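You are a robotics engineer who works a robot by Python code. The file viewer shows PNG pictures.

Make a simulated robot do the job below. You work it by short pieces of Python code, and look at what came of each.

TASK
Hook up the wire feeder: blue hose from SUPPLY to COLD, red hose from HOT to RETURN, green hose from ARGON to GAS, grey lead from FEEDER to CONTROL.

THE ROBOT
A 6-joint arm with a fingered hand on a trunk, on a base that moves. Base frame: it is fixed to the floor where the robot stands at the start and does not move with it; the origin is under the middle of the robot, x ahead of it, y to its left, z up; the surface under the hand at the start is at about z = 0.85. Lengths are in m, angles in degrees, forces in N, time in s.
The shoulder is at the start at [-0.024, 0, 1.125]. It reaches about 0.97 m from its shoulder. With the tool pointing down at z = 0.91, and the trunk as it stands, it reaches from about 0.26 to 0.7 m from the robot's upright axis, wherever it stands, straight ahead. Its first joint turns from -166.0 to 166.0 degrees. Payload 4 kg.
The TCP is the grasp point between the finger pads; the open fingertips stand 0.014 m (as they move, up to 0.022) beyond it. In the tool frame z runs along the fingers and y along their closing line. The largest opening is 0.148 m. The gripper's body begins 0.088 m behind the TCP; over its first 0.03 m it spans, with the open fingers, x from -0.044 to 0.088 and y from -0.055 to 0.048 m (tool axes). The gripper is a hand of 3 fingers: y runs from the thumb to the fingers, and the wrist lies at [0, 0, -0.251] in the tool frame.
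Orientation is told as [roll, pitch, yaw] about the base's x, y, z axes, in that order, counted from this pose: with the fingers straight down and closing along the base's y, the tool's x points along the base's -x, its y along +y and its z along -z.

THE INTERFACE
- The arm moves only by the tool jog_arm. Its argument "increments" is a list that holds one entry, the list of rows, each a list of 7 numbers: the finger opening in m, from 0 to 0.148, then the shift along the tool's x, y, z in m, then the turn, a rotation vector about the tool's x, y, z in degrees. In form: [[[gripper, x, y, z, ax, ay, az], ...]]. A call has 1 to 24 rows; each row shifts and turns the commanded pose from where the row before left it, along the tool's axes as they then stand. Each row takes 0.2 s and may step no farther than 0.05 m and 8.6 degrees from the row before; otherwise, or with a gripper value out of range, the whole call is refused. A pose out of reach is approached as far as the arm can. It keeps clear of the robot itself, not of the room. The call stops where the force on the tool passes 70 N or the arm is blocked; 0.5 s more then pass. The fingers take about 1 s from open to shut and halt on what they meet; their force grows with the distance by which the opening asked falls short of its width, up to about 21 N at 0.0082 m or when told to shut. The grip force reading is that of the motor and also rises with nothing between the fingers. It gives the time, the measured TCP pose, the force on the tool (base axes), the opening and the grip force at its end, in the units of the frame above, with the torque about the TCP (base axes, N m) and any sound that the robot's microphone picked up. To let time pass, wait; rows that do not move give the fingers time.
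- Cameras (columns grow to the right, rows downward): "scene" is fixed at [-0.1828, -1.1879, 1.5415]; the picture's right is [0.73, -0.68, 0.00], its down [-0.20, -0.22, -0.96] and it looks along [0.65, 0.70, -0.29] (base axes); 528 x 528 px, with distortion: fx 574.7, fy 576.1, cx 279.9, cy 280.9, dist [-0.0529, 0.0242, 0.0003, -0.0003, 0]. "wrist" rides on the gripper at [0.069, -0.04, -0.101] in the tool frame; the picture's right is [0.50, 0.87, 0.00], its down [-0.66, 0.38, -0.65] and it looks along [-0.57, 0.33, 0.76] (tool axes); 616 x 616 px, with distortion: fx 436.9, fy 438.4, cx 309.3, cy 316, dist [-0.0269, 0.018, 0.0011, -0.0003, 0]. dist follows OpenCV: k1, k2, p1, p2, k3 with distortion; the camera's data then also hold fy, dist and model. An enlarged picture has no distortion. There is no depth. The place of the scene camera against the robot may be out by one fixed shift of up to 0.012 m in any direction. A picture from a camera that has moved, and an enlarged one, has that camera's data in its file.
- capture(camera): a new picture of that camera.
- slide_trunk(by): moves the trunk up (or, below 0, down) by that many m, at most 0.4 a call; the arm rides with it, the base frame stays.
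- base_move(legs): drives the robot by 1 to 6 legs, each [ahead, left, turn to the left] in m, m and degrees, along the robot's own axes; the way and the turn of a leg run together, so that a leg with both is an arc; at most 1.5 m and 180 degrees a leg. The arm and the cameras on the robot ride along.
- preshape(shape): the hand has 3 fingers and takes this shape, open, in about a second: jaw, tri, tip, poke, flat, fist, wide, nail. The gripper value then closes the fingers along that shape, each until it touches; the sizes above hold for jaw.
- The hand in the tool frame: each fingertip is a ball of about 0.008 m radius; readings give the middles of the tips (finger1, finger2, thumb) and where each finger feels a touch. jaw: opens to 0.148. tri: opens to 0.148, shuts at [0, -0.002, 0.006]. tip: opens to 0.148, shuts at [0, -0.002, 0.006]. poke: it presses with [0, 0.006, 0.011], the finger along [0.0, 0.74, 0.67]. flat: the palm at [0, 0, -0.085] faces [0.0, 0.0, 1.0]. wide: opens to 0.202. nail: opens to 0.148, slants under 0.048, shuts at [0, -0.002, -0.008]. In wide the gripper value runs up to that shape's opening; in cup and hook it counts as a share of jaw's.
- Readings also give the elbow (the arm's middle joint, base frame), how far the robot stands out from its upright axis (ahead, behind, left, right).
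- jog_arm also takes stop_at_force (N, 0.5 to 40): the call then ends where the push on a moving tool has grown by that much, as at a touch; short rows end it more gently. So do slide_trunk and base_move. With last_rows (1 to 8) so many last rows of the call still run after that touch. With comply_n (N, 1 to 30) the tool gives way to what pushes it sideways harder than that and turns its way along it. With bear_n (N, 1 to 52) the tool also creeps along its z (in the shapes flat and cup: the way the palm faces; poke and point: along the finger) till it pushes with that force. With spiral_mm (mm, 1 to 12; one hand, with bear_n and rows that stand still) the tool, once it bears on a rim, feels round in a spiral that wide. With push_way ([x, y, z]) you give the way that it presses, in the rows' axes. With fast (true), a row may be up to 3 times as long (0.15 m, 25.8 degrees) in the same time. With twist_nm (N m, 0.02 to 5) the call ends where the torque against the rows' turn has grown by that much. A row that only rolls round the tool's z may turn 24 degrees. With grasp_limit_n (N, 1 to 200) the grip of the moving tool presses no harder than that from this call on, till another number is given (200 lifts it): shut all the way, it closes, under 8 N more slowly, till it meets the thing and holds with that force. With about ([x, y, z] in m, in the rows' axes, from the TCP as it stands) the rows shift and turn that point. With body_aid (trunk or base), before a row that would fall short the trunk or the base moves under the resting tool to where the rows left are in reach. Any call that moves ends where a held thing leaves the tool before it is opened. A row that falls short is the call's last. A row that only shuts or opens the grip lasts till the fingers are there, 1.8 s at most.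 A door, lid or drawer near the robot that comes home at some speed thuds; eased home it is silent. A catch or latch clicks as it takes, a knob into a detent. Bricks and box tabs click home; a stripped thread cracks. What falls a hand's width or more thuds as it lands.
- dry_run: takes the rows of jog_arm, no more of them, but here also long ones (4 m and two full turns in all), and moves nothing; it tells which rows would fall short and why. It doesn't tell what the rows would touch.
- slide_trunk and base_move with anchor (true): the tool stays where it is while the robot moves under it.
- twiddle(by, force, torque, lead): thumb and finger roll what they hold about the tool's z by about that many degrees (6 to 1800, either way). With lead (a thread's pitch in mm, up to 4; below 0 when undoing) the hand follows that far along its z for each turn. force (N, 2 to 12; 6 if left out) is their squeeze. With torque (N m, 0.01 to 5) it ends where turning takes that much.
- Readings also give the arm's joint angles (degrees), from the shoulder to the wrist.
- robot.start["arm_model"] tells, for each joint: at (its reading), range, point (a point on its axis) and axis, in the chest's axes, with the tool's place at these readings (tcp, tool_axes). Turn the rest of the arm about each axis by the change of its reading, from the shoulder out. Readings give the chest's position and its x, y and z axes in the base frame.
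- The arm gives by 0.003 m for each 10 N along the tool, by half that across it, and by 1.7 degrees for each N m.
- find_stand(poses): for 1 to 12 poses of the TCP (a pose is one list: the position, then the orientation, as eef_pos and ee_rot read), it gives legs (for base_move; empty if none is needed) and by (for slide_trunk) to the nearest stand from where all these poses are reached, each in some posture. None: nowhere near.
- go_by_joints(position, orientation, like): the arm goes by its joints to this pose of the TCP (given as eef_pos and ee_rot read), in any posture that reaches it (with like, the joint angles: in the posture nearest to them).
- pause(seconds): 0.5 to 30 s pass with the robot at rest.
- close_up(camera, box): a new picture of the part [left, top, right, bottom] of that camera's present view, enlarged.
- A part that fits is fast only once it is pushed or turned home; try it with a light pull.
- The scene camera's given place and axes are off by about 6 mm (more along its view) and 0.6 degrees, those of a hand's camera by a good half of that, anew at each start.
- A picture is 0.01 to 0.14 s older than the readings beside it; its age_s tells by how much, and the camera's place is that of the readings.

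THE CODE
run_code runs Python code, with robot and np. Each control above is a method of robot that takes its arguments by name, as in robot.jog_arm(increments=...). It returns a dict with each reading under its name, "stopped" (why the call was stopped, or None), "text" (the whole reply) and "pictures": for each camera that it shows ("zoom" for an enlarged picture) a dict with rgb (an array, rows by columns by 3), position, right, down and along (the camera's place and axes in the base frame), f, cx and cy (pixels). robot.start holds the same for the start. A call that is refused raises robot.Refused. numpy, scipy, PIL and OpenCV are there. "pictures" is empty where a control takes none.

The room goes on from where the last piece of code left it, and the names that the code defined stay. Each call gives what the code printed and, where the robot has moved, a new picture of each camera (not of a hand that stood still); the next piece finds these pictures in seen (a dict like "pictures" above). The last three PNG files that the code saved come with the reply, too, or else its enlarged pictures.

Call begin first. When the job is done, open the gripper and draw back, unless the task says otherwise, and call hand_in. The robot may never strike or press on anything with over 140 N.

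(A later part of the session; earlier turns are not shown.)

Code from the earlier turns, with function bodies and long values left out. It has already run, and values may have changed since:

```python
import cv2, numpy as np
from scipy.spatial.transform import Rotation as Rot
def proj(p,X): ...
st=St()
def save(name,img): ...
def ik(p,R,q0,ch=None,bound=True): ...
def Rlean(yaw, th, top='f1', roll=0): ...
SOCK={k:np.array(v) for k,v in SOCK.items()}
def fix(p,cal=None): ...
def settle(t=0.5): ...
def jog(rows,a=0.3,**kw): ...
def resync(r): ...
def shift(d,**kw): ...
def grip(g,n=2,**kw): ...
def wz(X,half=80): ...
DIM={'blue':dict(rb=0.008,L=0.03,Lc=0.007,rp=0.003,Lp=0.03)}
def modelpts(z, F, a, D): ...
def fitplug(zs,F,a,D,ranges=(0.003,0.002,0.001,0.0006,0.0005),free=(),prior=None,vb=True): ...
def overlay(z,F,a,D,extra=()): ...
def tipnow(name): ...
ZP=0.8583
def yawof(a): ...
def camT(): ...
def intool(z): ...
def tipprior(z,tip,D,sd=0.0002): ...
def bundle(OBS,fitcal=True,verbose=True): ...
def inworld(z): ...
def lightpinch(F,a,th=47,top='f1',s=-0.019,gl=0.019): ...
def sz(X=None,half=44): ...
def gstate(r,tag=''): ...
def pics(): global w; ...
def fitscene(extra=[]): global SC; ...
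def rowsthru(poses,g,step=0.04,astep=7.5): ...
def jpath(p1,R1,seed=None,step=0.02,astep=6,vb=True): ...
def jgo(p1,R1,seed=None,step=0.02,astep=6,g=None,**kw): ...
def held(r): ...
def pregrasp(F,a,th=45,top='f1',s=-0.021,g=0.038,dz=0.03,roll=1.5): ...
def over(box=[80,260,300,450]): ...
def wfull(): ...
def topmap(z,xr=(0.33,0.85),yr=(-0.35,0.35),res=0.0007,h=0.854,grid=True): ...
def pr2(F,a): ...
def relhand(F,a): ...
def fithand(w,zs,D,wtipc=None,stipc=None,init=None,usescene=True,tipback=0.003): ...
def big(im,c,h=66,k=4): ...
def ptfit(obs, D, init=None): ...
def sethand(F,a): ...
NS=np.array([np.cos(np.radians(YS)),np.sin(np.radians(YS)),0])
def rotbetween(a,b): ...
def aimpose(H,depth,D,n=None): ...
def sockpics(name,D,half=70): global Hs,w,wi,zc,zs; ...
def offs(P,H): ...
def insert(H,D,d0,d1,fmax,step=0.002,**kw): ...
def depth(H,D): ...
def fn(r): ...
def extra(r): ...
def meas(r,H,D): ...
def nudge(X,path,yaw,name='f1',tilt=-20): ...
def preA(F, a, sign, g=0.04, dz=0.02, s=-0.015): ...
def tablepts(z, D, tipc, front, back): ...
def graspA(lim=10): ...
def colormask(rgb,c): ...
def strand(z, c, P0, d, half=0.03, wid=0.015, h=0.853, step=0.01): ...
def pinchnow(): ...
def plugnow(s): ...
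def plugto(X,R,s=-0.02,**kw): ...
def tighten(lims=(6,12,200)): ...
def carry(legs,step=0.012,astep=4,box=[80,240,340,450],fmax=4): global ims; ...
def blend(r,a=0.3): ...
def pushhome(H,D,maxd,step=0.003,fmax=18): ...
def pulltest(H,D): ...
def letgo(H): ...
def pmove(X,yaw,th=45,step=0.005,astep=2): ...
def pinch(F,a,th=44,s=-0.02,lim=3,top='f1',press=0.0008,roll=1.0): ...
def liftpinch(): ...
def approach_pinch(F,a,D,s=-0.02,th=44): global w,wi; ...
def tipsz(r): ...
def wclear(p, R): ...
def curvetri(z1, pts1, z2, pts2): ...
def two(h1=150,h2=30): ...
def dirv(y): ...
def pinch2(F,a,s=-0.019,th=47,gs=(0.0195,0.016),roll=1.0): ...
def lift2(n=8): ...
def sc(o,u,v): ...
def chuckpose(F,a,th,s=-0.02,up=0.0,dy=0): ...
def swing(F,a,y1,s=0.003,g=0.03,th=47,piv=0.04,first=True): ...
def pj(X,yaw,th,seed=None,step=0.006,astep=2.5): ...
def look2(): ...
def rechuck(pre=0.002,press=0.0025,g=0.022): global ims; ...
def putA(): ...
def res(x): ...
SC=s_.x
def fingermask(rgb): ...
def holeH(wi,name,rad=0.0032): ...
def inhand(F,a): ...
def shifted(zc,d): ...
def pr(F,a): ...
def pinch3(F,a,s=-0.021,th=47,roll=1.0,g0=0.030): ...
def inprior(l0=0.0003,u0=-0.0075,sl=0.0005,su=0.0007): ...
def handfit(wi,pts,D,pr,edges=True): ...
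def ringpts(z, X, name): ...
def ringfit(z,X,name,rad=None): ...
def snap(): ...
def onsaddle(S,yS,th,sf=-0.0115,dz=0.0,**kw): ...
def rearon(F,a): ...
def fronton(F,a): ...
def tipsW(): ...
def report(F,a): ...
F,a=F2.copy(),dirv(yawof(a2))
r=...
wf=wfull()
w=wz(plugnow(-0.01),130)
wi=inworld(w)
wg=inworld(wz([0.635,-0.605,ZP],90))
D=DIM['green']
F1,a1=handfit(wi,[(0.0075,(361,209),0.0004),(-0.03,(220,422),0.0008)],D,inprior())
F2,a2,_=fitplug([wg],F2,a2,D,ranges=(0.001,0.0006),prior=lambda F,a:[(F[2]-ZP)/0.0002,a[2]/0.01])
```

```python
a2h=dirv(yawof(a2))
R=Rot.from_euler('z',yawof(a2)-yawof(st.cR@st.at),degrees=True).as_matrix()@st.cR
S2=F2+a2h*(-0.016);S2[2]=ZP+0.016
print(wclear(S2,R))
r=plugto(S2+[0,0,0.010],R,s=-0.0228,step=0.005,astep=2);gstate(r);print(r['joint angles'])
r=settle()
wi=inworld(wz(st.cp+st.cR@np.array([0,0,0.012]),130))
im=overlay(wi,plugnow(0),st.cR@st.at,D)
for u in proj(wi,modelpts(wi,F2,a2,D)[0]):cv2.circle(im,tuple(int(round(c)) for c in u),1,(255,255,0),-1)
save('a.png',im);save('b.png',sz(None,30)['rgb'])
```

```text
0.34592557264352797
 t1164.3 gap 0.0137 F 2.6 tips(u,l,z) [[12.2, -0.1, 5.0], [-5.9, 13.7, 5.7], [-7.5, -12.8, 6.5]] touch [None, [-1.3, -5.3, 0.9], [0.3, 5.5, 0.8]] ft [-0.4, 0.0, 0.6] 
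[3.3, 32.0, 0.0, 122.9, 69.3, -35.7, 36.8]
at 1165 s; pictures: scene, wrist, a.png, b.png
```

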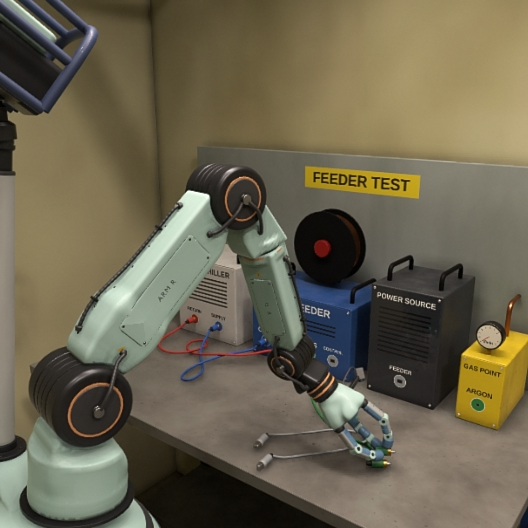

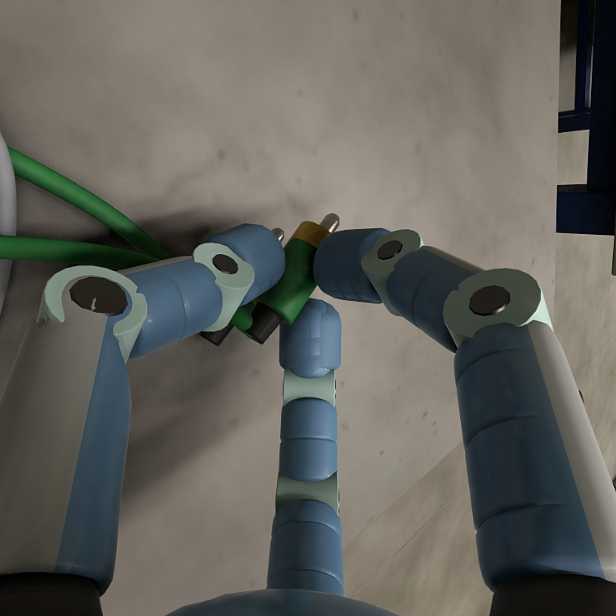

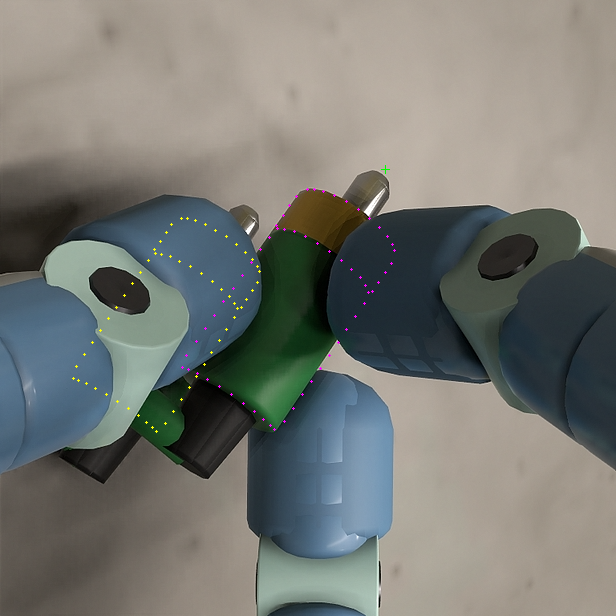

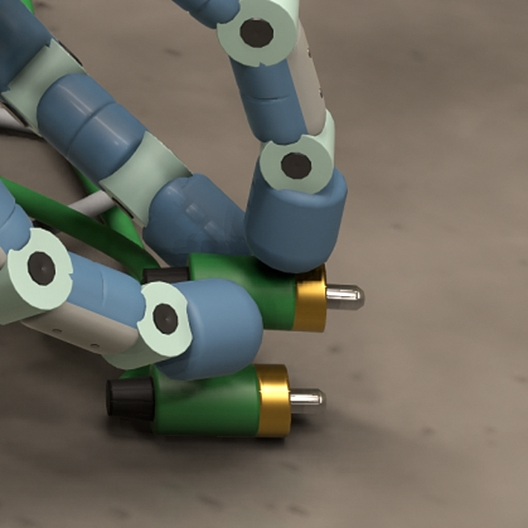

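```python
r=shift([0,0,-0.008],step=0.002,a=0);gstate(r)
for i in range(5):
    r=shift([0,0,-0.0015],step=0.00075,a=0);gstate(r,i);
    if not held(r) or abs(r['ft_force'][2])>6:break
print(tipsz(r))
r=settle()
wi=inworld(wz(st.cp+st.cR@np.array([0,0,0.012]),130))
save('a.png',wi['rgb']);save('b.png',sz(None,30)['rgb'])
```

```text
t1166.1 gap 0.0137 F 3.1 tips(u,l,z) [[10.5, -0.8, 4.2], [-6.7, 13.9, 5.3], [-7.5, -12.8, 6.5]] touch [None, [-1.7, -5.6, 1.6], [-0.8, 5.1, 0.2]] ft [-0.4, -0.1, 0.1] 
0 t1166.9 gap 0.015 F 2.6 tips(u,l,z) [[10.5, -0.8, 4.2], [-6.7, 13.9, 5.3], [-7.5, -12.8, 6.5]] touch [None, [-1.5, -6.4, 0.4], [0.1, 6.2, 0.4]] ft [0.6, -0.7, -0.3] 
1 t1167.7 gap 0.015 F 3.1 tips(u,l,z) [[10.5, -0.8, 4.2], [-6.7, 13.9, 5.3], [-7.5, -12.8, 6.5]] touch [None, [-0.5, -5.8, 0.6], [0.5, 5.7, -0.3]] ft [0.4, -0.2, 0.1] 
2 t1168.6 gap 0.0149 F 3.0 tips(u,l,z) [[10.5, -0.8, 4.2], [-5.8, 14.4, 6.4], [-7.5, -12.8, 6.5]] touch [None, [-2.0, -5.3, -1.0], [0.0, 5.6, 0.5]] ft [-1.0, 0.7, 0.9] 
3 t1169.1 gap 0.0149 F 2.7 tips(u,l,z) [[10.5, -0.8, 4.2], [-5.8, 14.4, 6.4], [-7.5, -12.8, 6.5]] touch [[-0.7, -1.2, 8.5], [-1.4, -6.1, -0.7], [-0.2, 5.6, 0.0]] ft [0.2, 0.1, 3.4] 
4 t1169.7 gap 0.015 F 3.0 tips(u,l,z) [[13.3, -0.2, 3.9], [-5.8, 14.4, 6.4], [-7.5, -12.8, 6.5]] touch [[-4.9, -1.5, 9.3], [-1.4, -4.8, -0.1], [-0.5, 4.9, 0.3]] ft [-1.1, 0.5, 5.4] 
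[0.8911 0.8758 0.8745]
at 1170 s; pictures: scene, wrist, a.png, b.png
```

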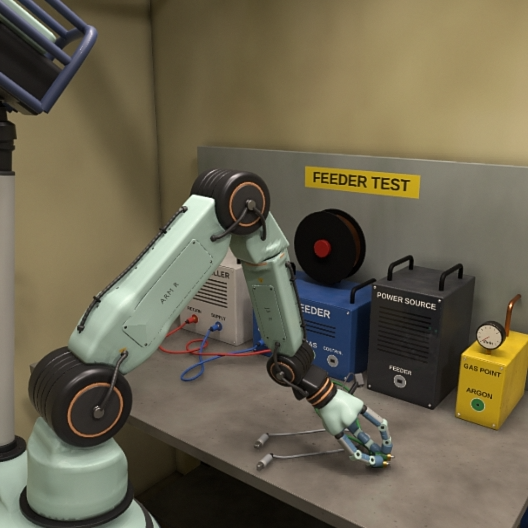

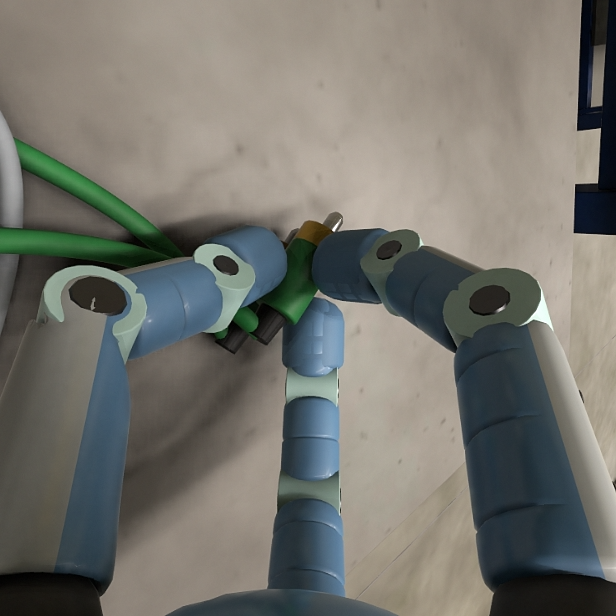

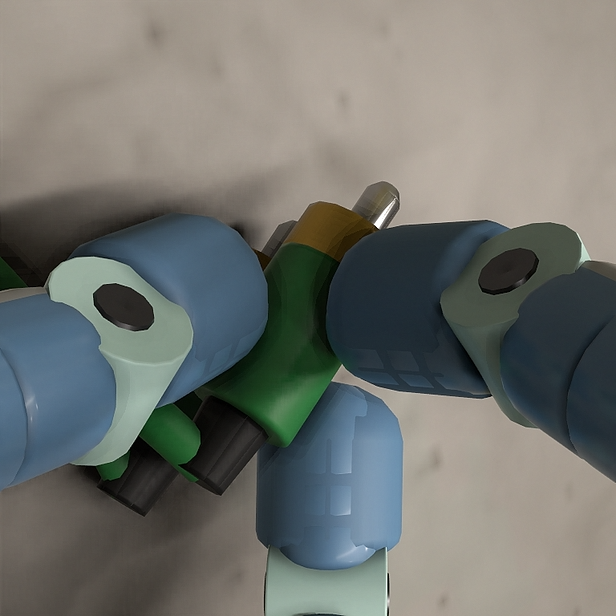

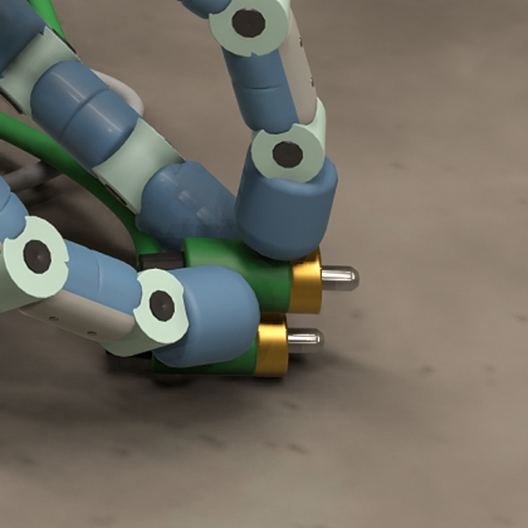

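```python
for i in range(3):
    r=shift([0,0,-0.0015],step=0.00075,a=0);gstate(r,i);print(tipsz(r))
    if not held(r) or abs(r['ft_force'][2])>12:break
r=settle();gstate(r)
wi=inworld(wz(st.cp+st.cR@np.array([0,0,0.012]),130))
save('a.png',wi['rgb']);save('b.png',sz(None,30)['rgb'])
```

```text
0 t1170.7 gap 0.0136 F 2.6 tips(u,l,z) [[13.0, 0.5, 3.8], [-4.2, 14.5, 5.7], [-7.5, -12.8, 6.5]] touch [[-2.4, -3.2, 9.2], [-1.3, -5.1, 2.0], [-0.4, 5.7, 0.7]] ft [0.0, -0.6, 12.4] 
[0.8899 0.8763 0.8734]
 t1171.3 gap 0.0136 F 3.0 tips(u,l,z) [[13.8, -1.4, 4.6], [-3.1, 14.4, 5.2], [-7.5, -12.8, 6.5]] touch [[-2.9, -2.2, 9.3], [-2.4, -5.3, 1.5], [0.5, 5.6, 0.6]] ft [-1.2, 0.7, 9.5]
at 1171 s; pictures: scene, wrist, a.png, b.png
```

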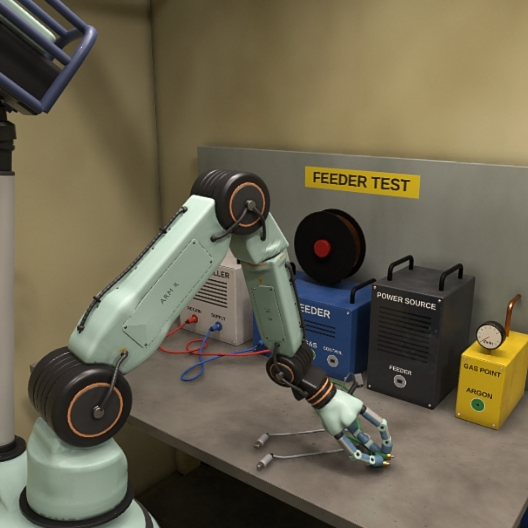

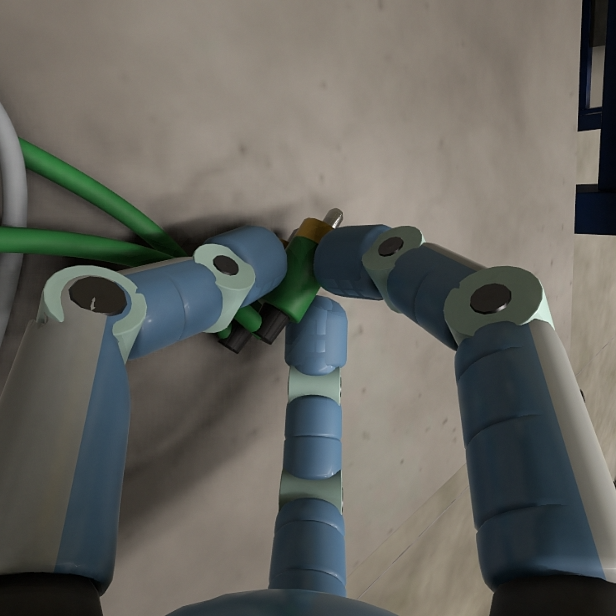

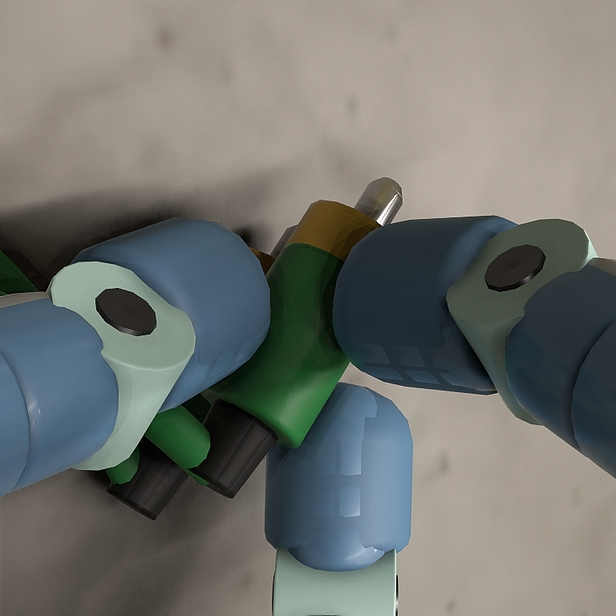

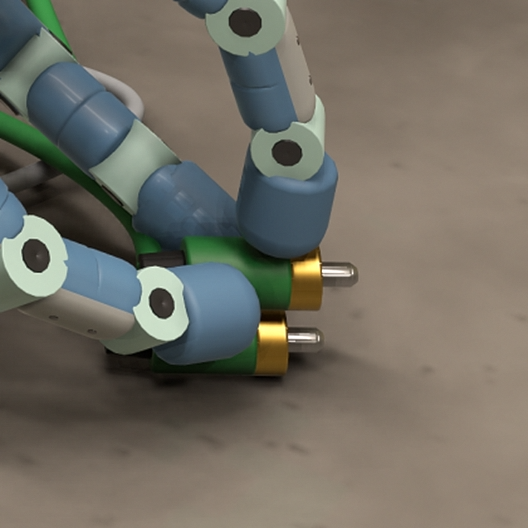

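```python
for i in range(2):
    r=settle(2.0);gstate(r);print(tipsz(r))
print(st.cp, r['eef_pos'])
```

```text
t1173.3 gap 0.0135 F 3.8 tips(u,l,z) [[13.8, -1.4, 4.6], [-3.1, 14.4, 5.2], [-7.5, -12.8, 6.5]] touch [[-2.2, -0.8, 9.8], [-2.7, -5.3, 2.1], [0.5, 4.5, 0.3]] ft [0.0, 0.4, 8.9] 
[0.8895 0.877  0.873 ]
 t1175.3 gap 0.0135 F 2.8 tips(u,l,z) [[13.8, -1.4, 4.6], [-3.1, 14.4, 5.2], [-7.5, -12.8, 6.5]] touch [[-3.2, -1.6, 9.5], [-1.9, -5.6, 2.1], [0.4, 4.9, 0.5]] ft [0.6, 0.9, 9.3] 
[0.8895 0.877  0.873 ]
[ 0.6324 -0.6074  0.879 ] [0.6319, -0.6067, 0.8829]
at 1175 s; pictures: scene, wrist
```

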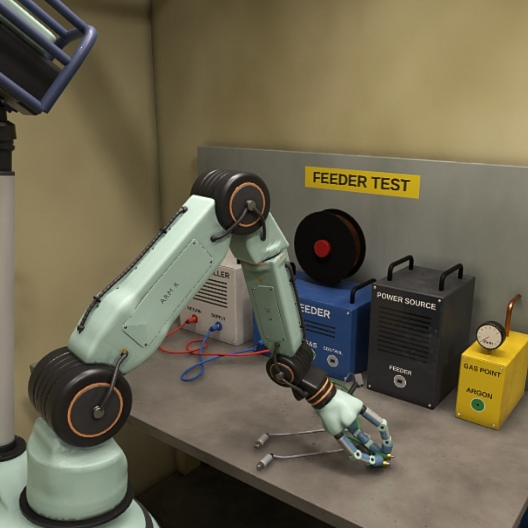

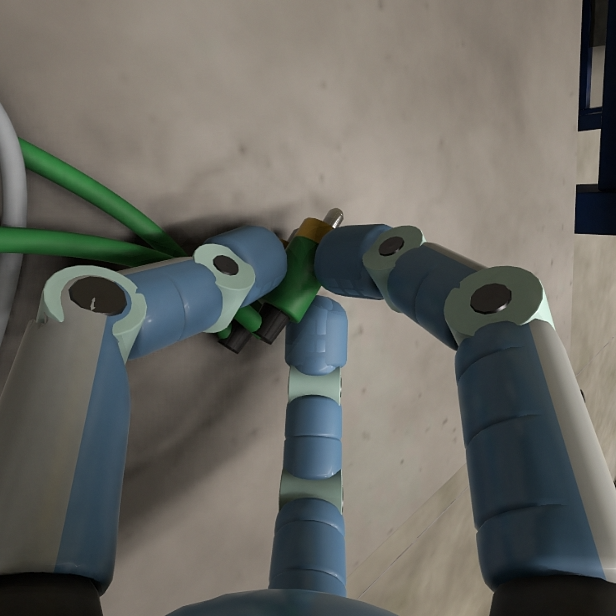

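```python
r=grip(0.0185,2,grasp_limit_n=200);gstate(r);print(tipsz(r))
r=settle(0.7);gstate(r);print(tipsz(r),r['eef_pos'])
wi=inworld(wz(st.cp+st.cR@np.array([0,0,0.012]),130))
save('a.png',wi['rgb']);save('b.png',sz(None,30)['rgb'])
```

```text
t1177.1 gap 0.0168 F 0.2 tips(u,l,z) [[15.2, -0.7, 4.7], [-5.0, 16.5, 6.0], [-8.3, -14.7, 5.6]] touch [None, None, None] ft [-0.3, 0.6, -0.1] 
[0.8907 0.8754 0.8734]
 t1177.8 gap 0.0168 F 0.1 tips(u,l,z) [[15.2, -0.7, 4.7], [-5.0, 16.5, 6.0], [-8.3, -14.7, 5.6]] touch [None, None, None] ft [-1.0, -0.9, 0.1] 
[0.8907 0.8754 0.8734] [0.6311, -0.606, 0.8832]
at 1178 s; pictures: scene, wrist, a.png, b.png
```

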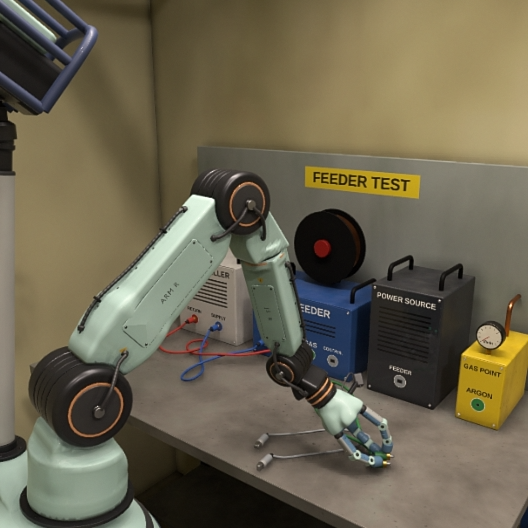

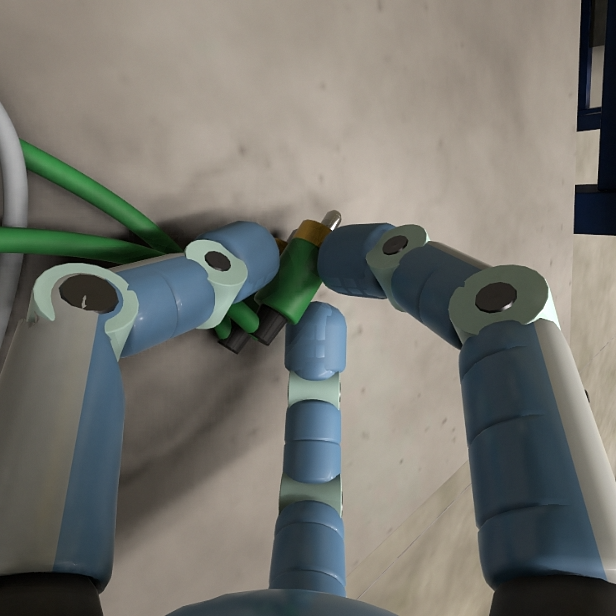

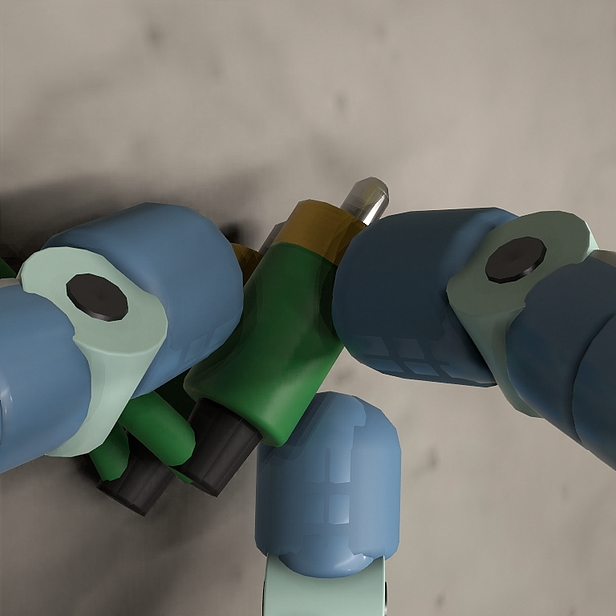

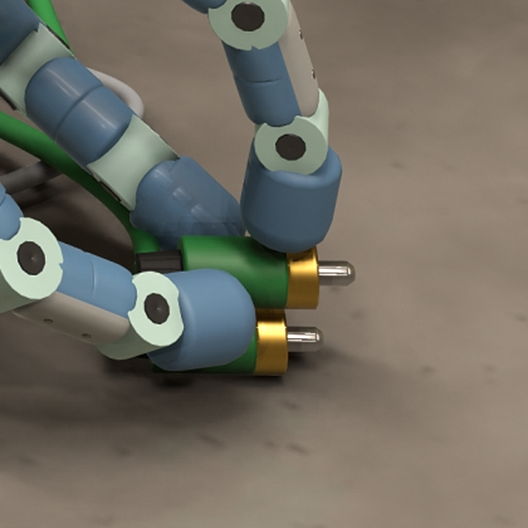

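```python
resync(r)
for i in range(4):
    r=shift([0,0,-0.001],step=0.001,a=0);gstate(r,i);print(tipsz(r))
    if r['ft_force'][2]>6:break
wi=inworld(wz(st.cp+st.cR@np.array([0,0,0.012]),130))
save('a.png',wi['rgb']);save('b.png',sz(None,30)['rgb'])
```

```text
0 t1178.3 gap 0.0175 F 0.1 tips(u,l,z) [[16.4, -1.5, 5.1], [-5.0, 16.5, 6.0], [-8.3, -14.7, 5.6]] touch [[-1.9, -2.0, 8.8], None, None] ft [0.8, 0.9, 5.8] 
[0.8894 0.8735 0.8715]
1 t1179.2 gap 0.0175 F 0.0 tips(u,l,z) [[16.8, -0.8, 4.9], [-5.0, 16.5, 6.0], [-8.3, -14.7, 5.6]] touch [[-2.5, -1.5, 7.8], None, None] ft [0.1, 0.4, 7.4] 
[0.8893 0.8729 0.8711]
at 1179 s; pictures: scene, wrist, a.png, b.png
```

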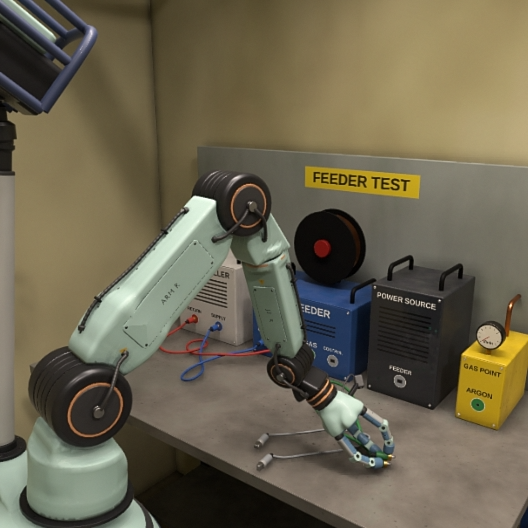

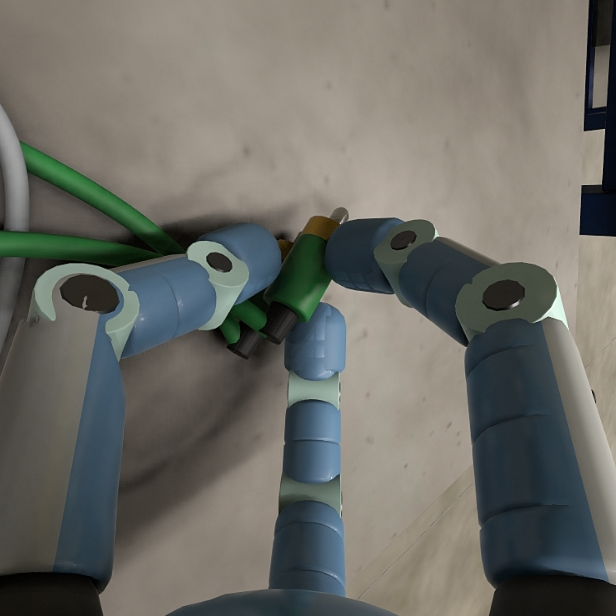

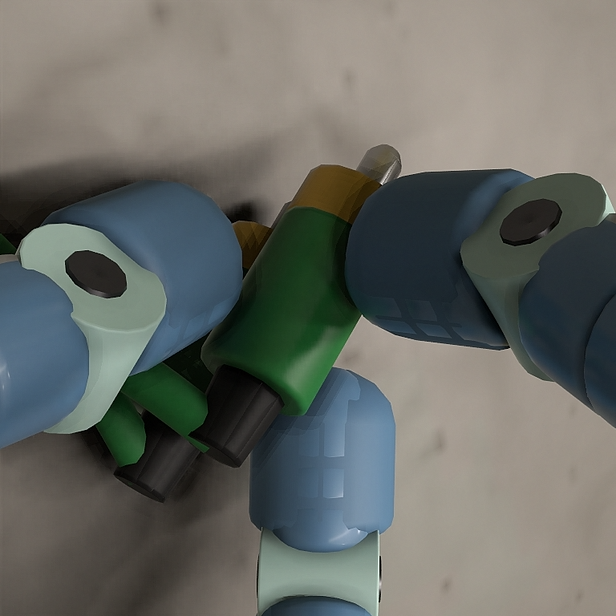

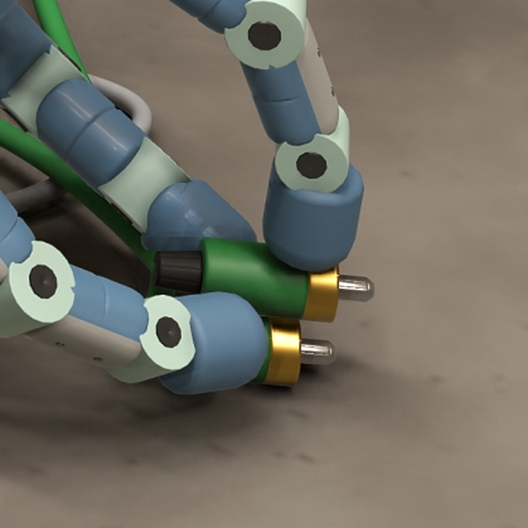

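```python
r=grip(0.0,1,grasp_limit_n=3);gstate(r);r=settle();gstate(r);print(tipsz(r),r['eef_pos'],st.cp)
wi=inworld(wz(st.cp+st.cR@np.array([0,0,0.012]),130))
save('a.png',wi['rgb']);save('b.png',sz(None,30)['rgb'])
```

```text
t1179.9 gap 0.0137 F 3.2 tips(u,l,z) [[17.6, -0.6, 5.9], [-5.4, 13.3, 7.0], [-7.4, -13.5, 6.7]] touch [[-3.3, -2.0, 7.2], [2.5, -5.0, -2.6], [2.7, 5.8, -0.3]] ft [1.2, 0.2, 5.8] 
 t1180.5 gap 0.0133 F 3.4 tips(u,l,z) [[17.6, -0.6, 5.9], [-5.4, 13.3, 7.0], [-7.4, -13.5, 6.7]] touch [[-2.5, -2.1, 6.2], [1.3, -5.3, -2.1], [2.0, 6.4, -0.8]] ft [0.3, 1.4, 5.0] 
[0.8874 0.8703 0.8691] [0.6331, -0.6063, 0.8791] [ 0.6311 -0.606   0.8812]
at 1180 s; pictures: scene, wrist, a.png, b.png
```

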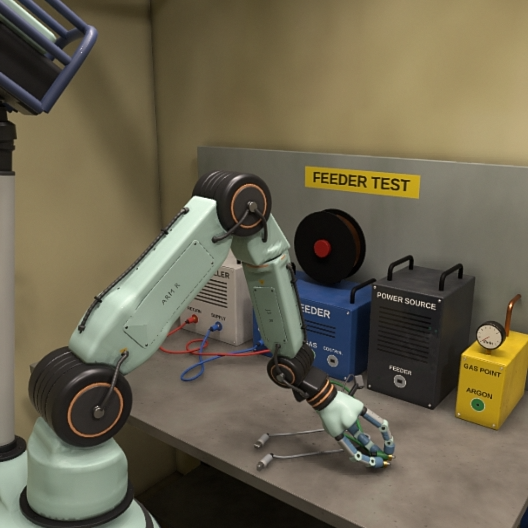

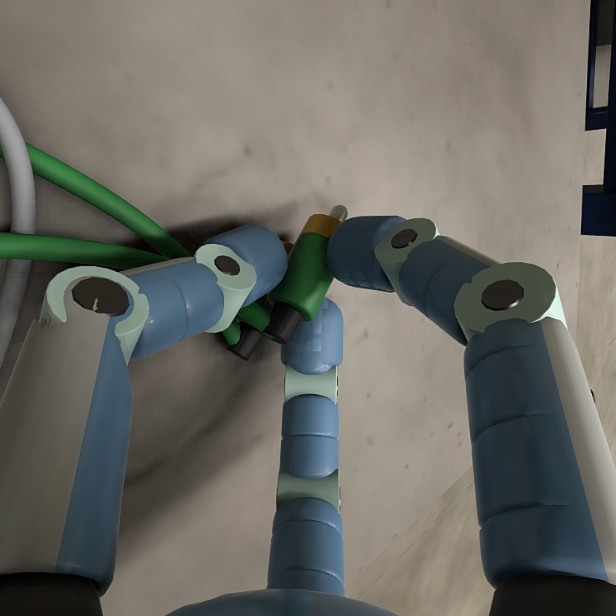

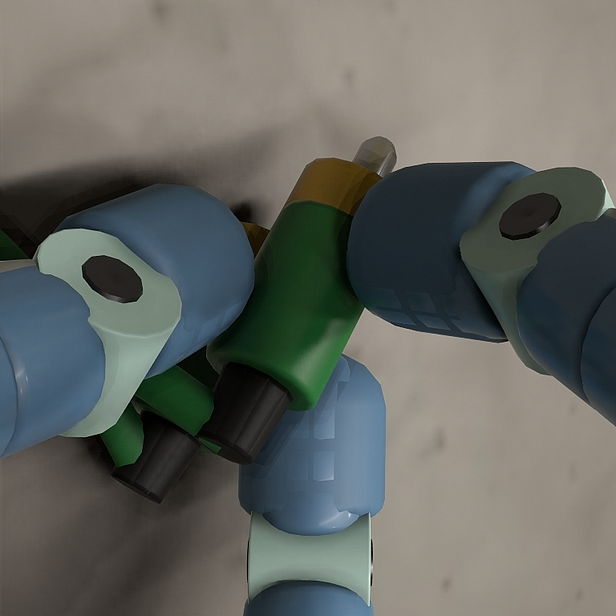

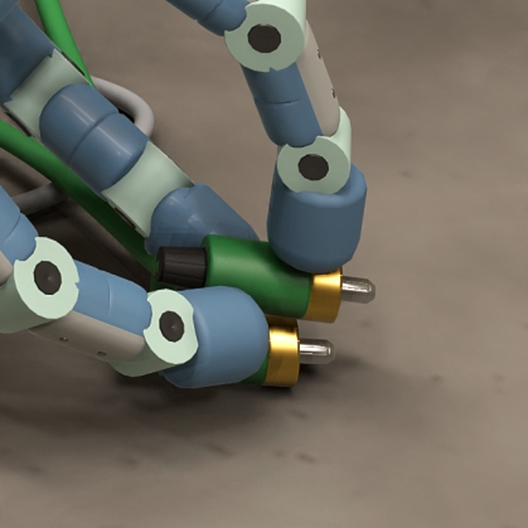

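```python
resync(r)
for i in range(5):
    r=shift([0,0,0.0015],step=0.00075,a=0);gstate(r,i)
    if not held(r):break
wi=inworld(wz(st.cp+st.cR@np.array([0,0,0.012]),130))
save('a.png',wi['rgb']);save('b.png',sz(None,30)['rgb'])
```

```text
0 t1181.1 gap 0.013 F 2.7 tips(u,l,z) [[17.3, -0.5, 5.6], [-5.4, 13.3, 7.0], [-7.4, -13.5, 6.7]] touch [[-5.3, -1.3, 5.2], [0.5, -5.3, -2.0], [2.7, 6.2, -0.8]] ft [0.0, -0.1, 2.5] 
1 t1182.0 gap 0.013 F 3.2 tips(u,l,z) [[15.1, -1.2, 5.7], [-5.4, 13.3, 7.0], [-7.4, -13.5, 6.7]] touch [[-4.4, 0.6, 4.5], [0.5, -5.1, -1.0], [2.2, 6.7, -1.1]] ft [-0.7, -0.3, 0.1] 
2 t1182.7 gap 0.0128 F 2.6 tips(u,l,z) [[15.1, -1.2, 5.7], [-6.3, 14.3, 6.7], [-7.4, -13.5, 6.7]] touch [[-4.5, 1.6, 3.2], [2.1, -6.6, -2.4], [2.2, 6.2, -0.5]] ft [-0.4, 1.7, 0.6] 
3 t1183.3 gap 0.0128 F 3.0 tips(u,l,z) [[14.9, 0.4, 5.7], [-6.3, 14.3, 6.7], [-7.4, -13.5, 6.7]] touch [[-4.9, -0.7, 3.0], [1.7, -6.3, -2.3], [2.2, 6.0, -0.6]] ft [-0.1, 0.0, -0.3] 
4 t1184.1 gap 0.0128 F 3.5 tips(u,l,z) [[14.9, 0.4, 5.7], [-6.3, 14.3, 6.7], [-7.4, -13.5, 6.7]] touch [[-4.5, -1.2, 3.5], [2.0, -6.1, -1.6], [2.1, 6.3, -1.2]] ft [0.5, 0.3, -1.0]
at 1184 s; pictures: scene, wrist, a.png, b.png
```

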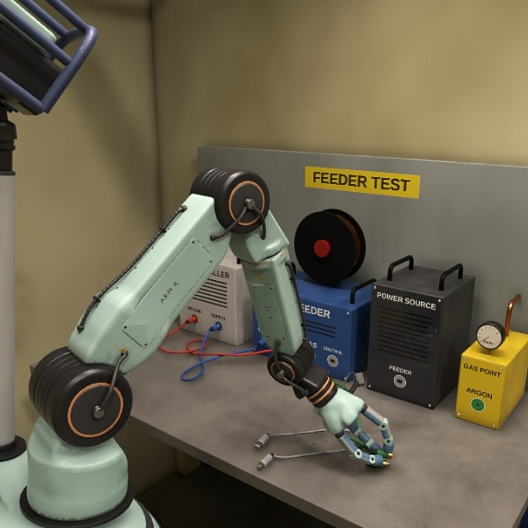

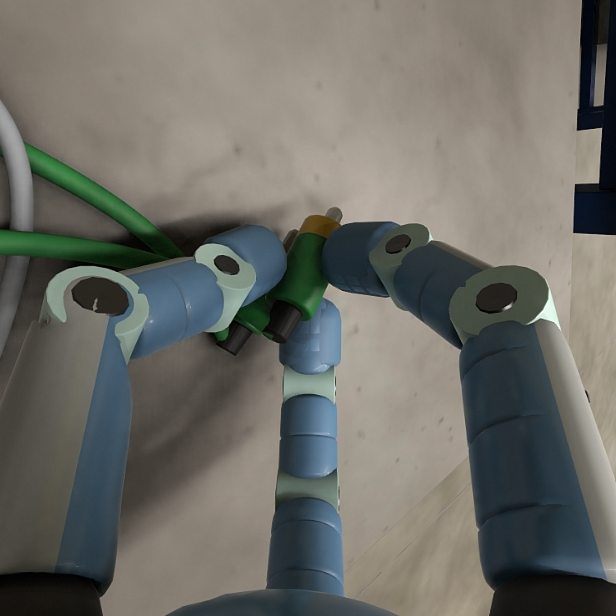

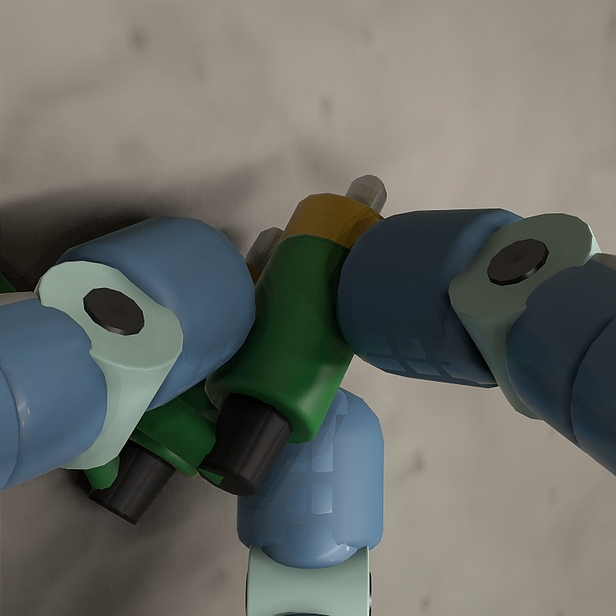

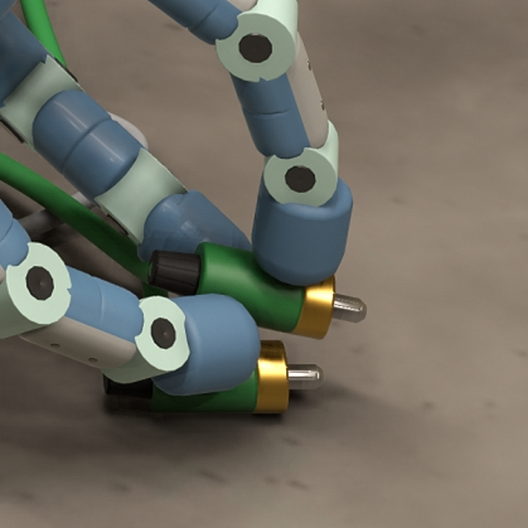

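```python
r=shift([0,0,0.002],step=0.0004,grasp_limit_n=7);gstate(r)
r=shift([0,0,0.018],step=0.003);gstate(r)
r=settle();gstate(r)
wi=inworld(wz(st.cp+st.cR@np.array([0,0,0.012]),110));zs=sz(None,30);zc=fix(zs,SC)
save('a.png',wi['rgb']);save('b.png',zs['rgb'])
```

```text
t1185.4 gap 0.0127 F 5.0 tips(u,l,z) [[14.9, 0.4, 5.7], [-5.3, 13.4, 5.8], [-7.4, -13.5, 6.7]] touch [[-6.1, -0.9, 3.3], [1.4, -5.1, -0.4], [1.8, 5.8, -0.9]] ft [0.2, -0.1, -0.1] 
 t1186.9 gap 0.0127 F 4.6 tips(u,l,z) [[15.3, -0.7, 5.1], [-5.3, 13.4, 5.8], [-7.4, -13.5, 6.7]] touch [[-6.6, 0.5, 4.7], [1.7, -7.2, -0.8], [1.8, 6.5, -0.4]] ft [0.2, 0.1, -0.1] 
 t1187.6 gap 0.0127 F 4.8 tips(u,l,z) [[15.3, -0.7, 5.1], [-5.3, 13.4, 5.8], [-7.4, -13.5, 6.7]] touch [[-6.1, 0.4, 4.6], [0.8, -5.8, -0.8], [2.2, 6.4, 0.0]] ft [0.2, 0.6, -0.9]
at 1189 s; pictures: scene, wrist, a.png, b.png
```

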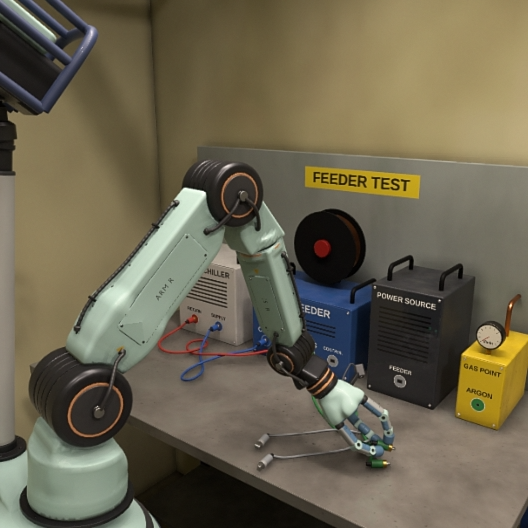

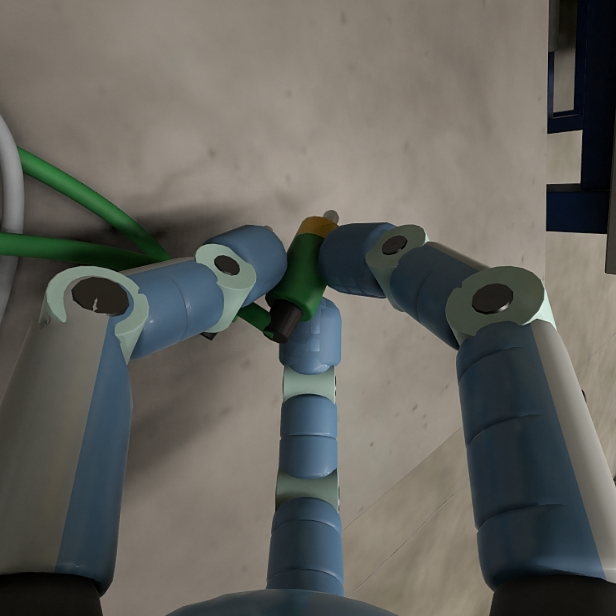

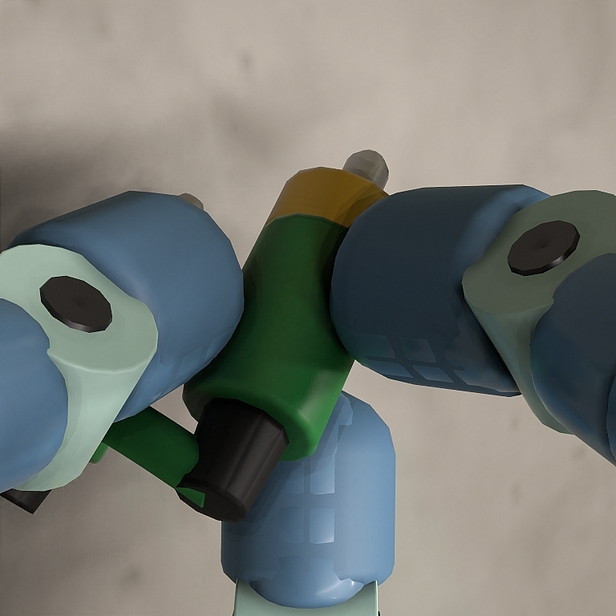

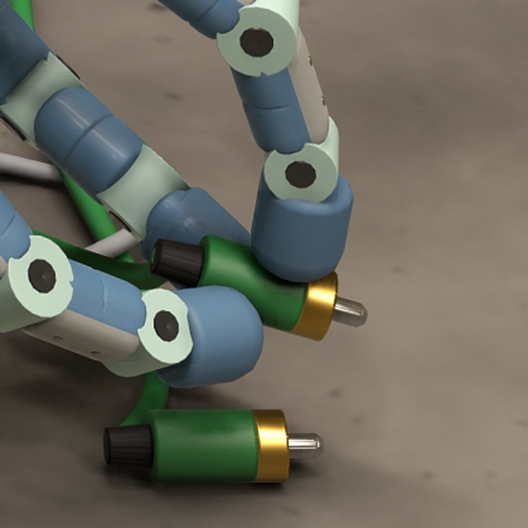

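```python
F,a=ptfit([(wi,0.0075,(366,171),0.0004),(wi,-0.03,(250,409),0.0006),(wi,-0.040,(209,497),0.0005),(zc,0.0075,(355,315),0.001),(zc,-0.03,(203,266),0.001),(zc,-0.040,(158,255),0.001)],D)
relhand(F,a)
wi['mask']=fingermask(wi['rgb']);zc['mask']=fingermask(zc['rgb'])
Fw,aw,_=fitplug([wi],F,a,D,ranges=(0.001,0.0006),prior=lambda FF,aa:np.r_[(FF-F)/0.0015,(aa-a)/0.02,(proj(wi,FF+aa*0.0075)-(366,171))/3])
sethand(Fw,aw)
save('a.png',overlay(wi,Fw,aw,D));save('b.png',overlay(zc,Fw,aw,D))
print(SOCK['ARGON'],NS)
```

```text
F [ 0.6477 -0.625   0.8931] tip [ 0.6541 -0.6322  0.8905] yaw -48.4 pitch -15.4 [-0.4  0.2 -0.8  1.8 -0.1 -0.4  2.1 -0.4  0.4 -0.1  1.  -0.5]
centroid s -21.5, axis offset lat -0.1 up -2.7 mm, lean 60.5 side -5.7
F [ 0.6479 -0.6251  0.8934] yaw -47.8 pitch -15.0 inl 40/41 {}
centroid s -21.5, axis offset lat 0.0 up -2.5 mm, lean 60.1 side -6.3
[ 0.915  -0.6617  0.9008] [0.9842 0.1771 0.    ]
at 1189 s; pictures: a.png, b.png
```

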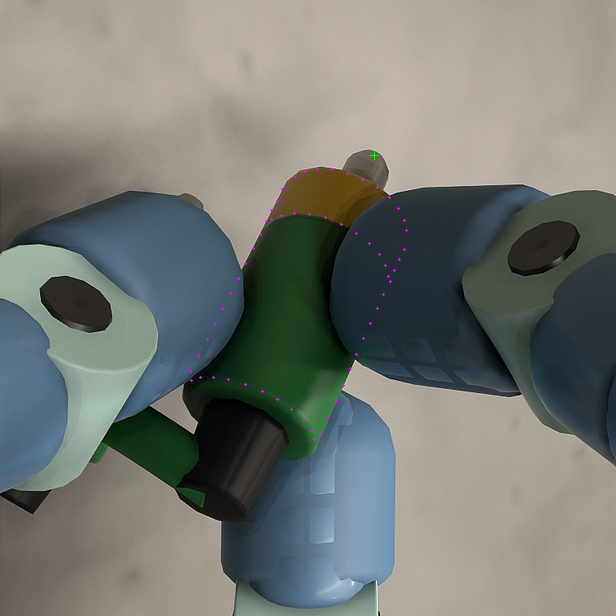

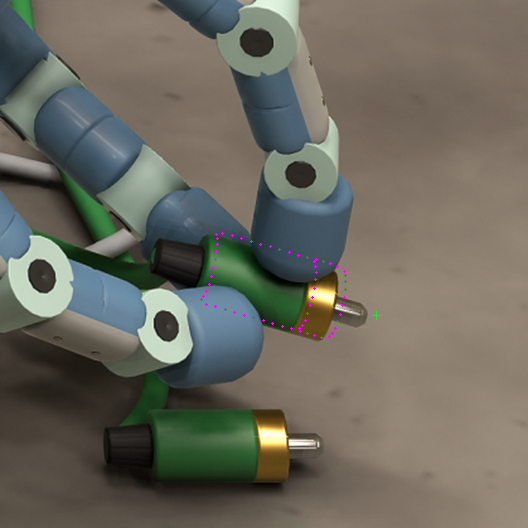

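```python
H=np.array([0.9162,-0.6588,0.9004])
Rt=Rlean(10.2-6.3,60,'f1',0);Rt=rotbetween(Rt@st.at,NS)@Rt
pt_=H-NS*0.035-Rt@(st.Ft+st.at*D['Lp'])
print(pt_,wclear(pt_,Rt),ik(pt_,Rt,st.r['joint angles']))
pe=H+NS*0.015-Rt@(st.Ft+st.at*D['Lp']);print(ik(pe,Rt,st.r['joint angles']))
print(st.r['joint angles'])
# low corners of the hand body
for c in ([0.088,-0.055,-0.088],[-0.044,-0.055,-0.088],[-0.044,0.048,-0.088],[0.088,0.048,-0.088],[0.069,-0.04,-0.101]): print((pe+Rt@np.array(c)).round(3))
```

```text
[ 0.8455 -0.6709  0.9059] 0.2870264550299551 (array([ 25.5,  51. ,   0. ,  87.7, -51.5, -34.9,  93.5]), 0.0)
(array([ 22.8,  55.5,   0. ,  76.5, -56.5, -29.4, 101.6]), 0.0)
[3.3, 30.6, 0.0, 123.4, 70.5, -35.3, 35.3]
[ 0.837 -0.574  0.992]
[ 0.784 -0.644  0.893]
[ 0.816 -0.731  0.937]
[ 0.868 -0.661  1.037]
[ 0.822 -0.598  0.991]
at 1189 s; pictures: none, as the robot has not moved
```

```python
path=jpath(pt_,Rt,[25.5,51,0,87.7,-51.5,-34.9,93.5],step=0.008,astep=3)
n=len(path);print(n)
ims=[]
for k in range(3):
    seg=path[k*n//3:(k+1)*n//3]
    r=jog(rowsthru(seg,st.g));gstate(r,k);print(r['joint angles'])
    ims.append(cv2.resize(wfull()['rgb'],(440,440)))
    if not held(r) or np.linalg.norm(r['ft_force'])>4:print('HALT');break
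save('c.png',np.hstack(ims))
r=settle()
wi=inworld(wz(plugnow(0.0),130));save('a.png',overlay(wi,plugnow(0),st.cR@st.at,D,[H]))
```

```text
q [  3.1  30.6   0.  123.   71.  -35.3  34.8] -> [ 25.5  51.    0.   87.7 -51.5 -34.9  93.5] err 0.0 dev 0.071 n 32
32
0 t1193.7 gap 0.0127 F 4.7 tips(u,l,z) [[15.3, -0.7, 5.1], [-5.3, 13.4, 5.8], [-7.4, -13.5, 6.7]] touch [[-7.2, 0.3, 3.0], [0.7, -5.7, -0.9], [2.3, 7.0, -0.6]] ft [0.2, -0.3, -0.5] 
[10.4, 36.6, 0.0, 122.1, 26.3, -43.3, 60.7]
1 t1196.9 gap 0.0127 F 4.5 tips(u,l,z) [[12.9, 0.0, 4.8], [-5.3, 13.4, 5.8], [-7.4, -13.5, 6.7]] touch [[-4.4, -0.6, 3.4], [1.6, -6.7, -0.2], [1.8, 6.5, -0.3]] ft [-0.2, 0.0, -1.0] 
[19.9, 43.9, 0.0, 110.6, -10.4, -45.6, 72.1]
2 t1199.7 gap 0.0127 F 5.2 tips(u,l,z) [[13.2, -1.2, 5.0], [-5.3, 13.4, 5.8], [-7.4, -13.5, 6.7]] touch [[-5.1, 0.8, 2.9], [0.7, -6.5, -0.4], [2.3, 6.4, 0.0]] ft [-1.0, 0.4, -0.1] 
[25.4, 50.9, 0.0, 87.9, -51.0, -34.9, 93.0]
at 1200 s; pictures: scene, wrist, c.png, a.png
```

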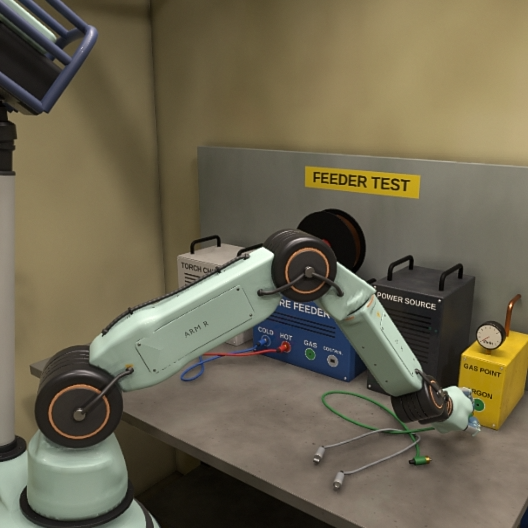

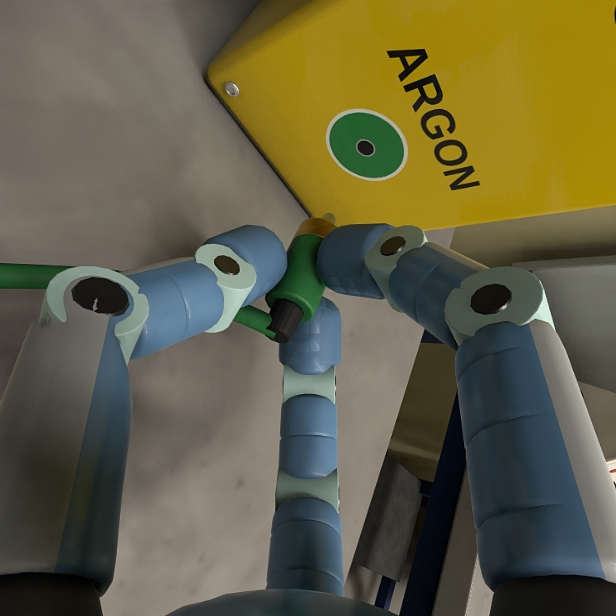

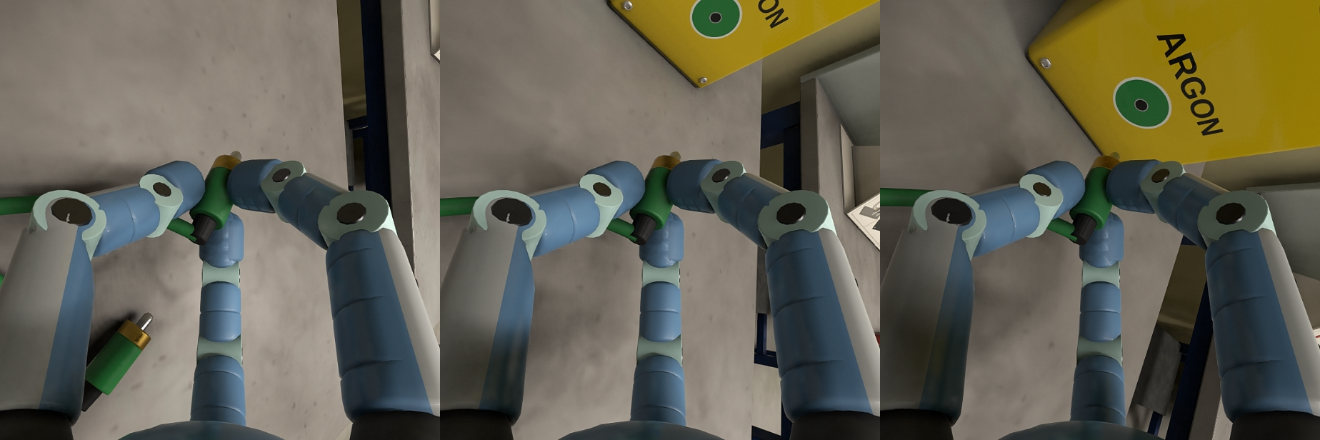

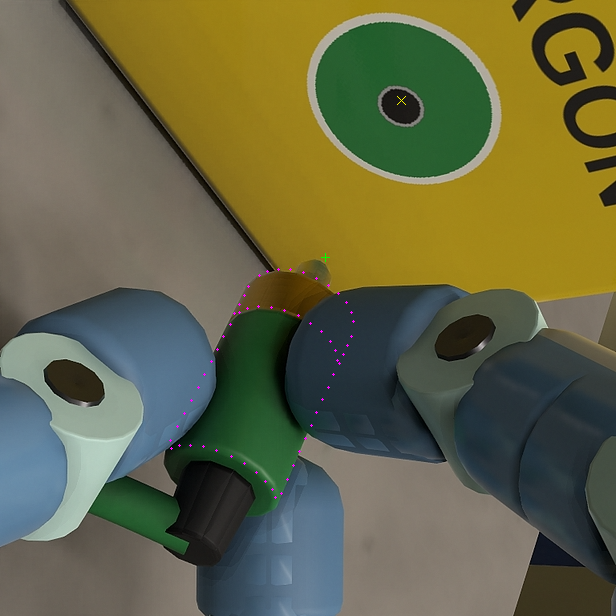

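```python
wi=inworld(wz(plugnow(-0.018),85));wh=inworld(wz(H,60))
Hn=ringfit(wh,H,'ARGON',0.01455);print(Hn,offs(Hn[0],H))
print(holeH(wh,'ARGON'))
save('a.png',np.clip(wi['rgb']*1.5,0,255));save('b.png',wh['rgb']);save('c.png',sz(plugnow(0),30)['rgb'])
```

```text
(array([ 0.9147, -0.6591,  0.9011]), np.float64(-3.4735623166866347e-10), np.float64(0.27962312870359257)) [-1.4984 -0.0325  0.6537]
hole [ 0.9146 -0.6592  0.9009] [0.  2.6 0.1]
[ 0.9146 -0.6592  0.9009]
at 1200 s; pictures: a.png, b.png, c.png
```

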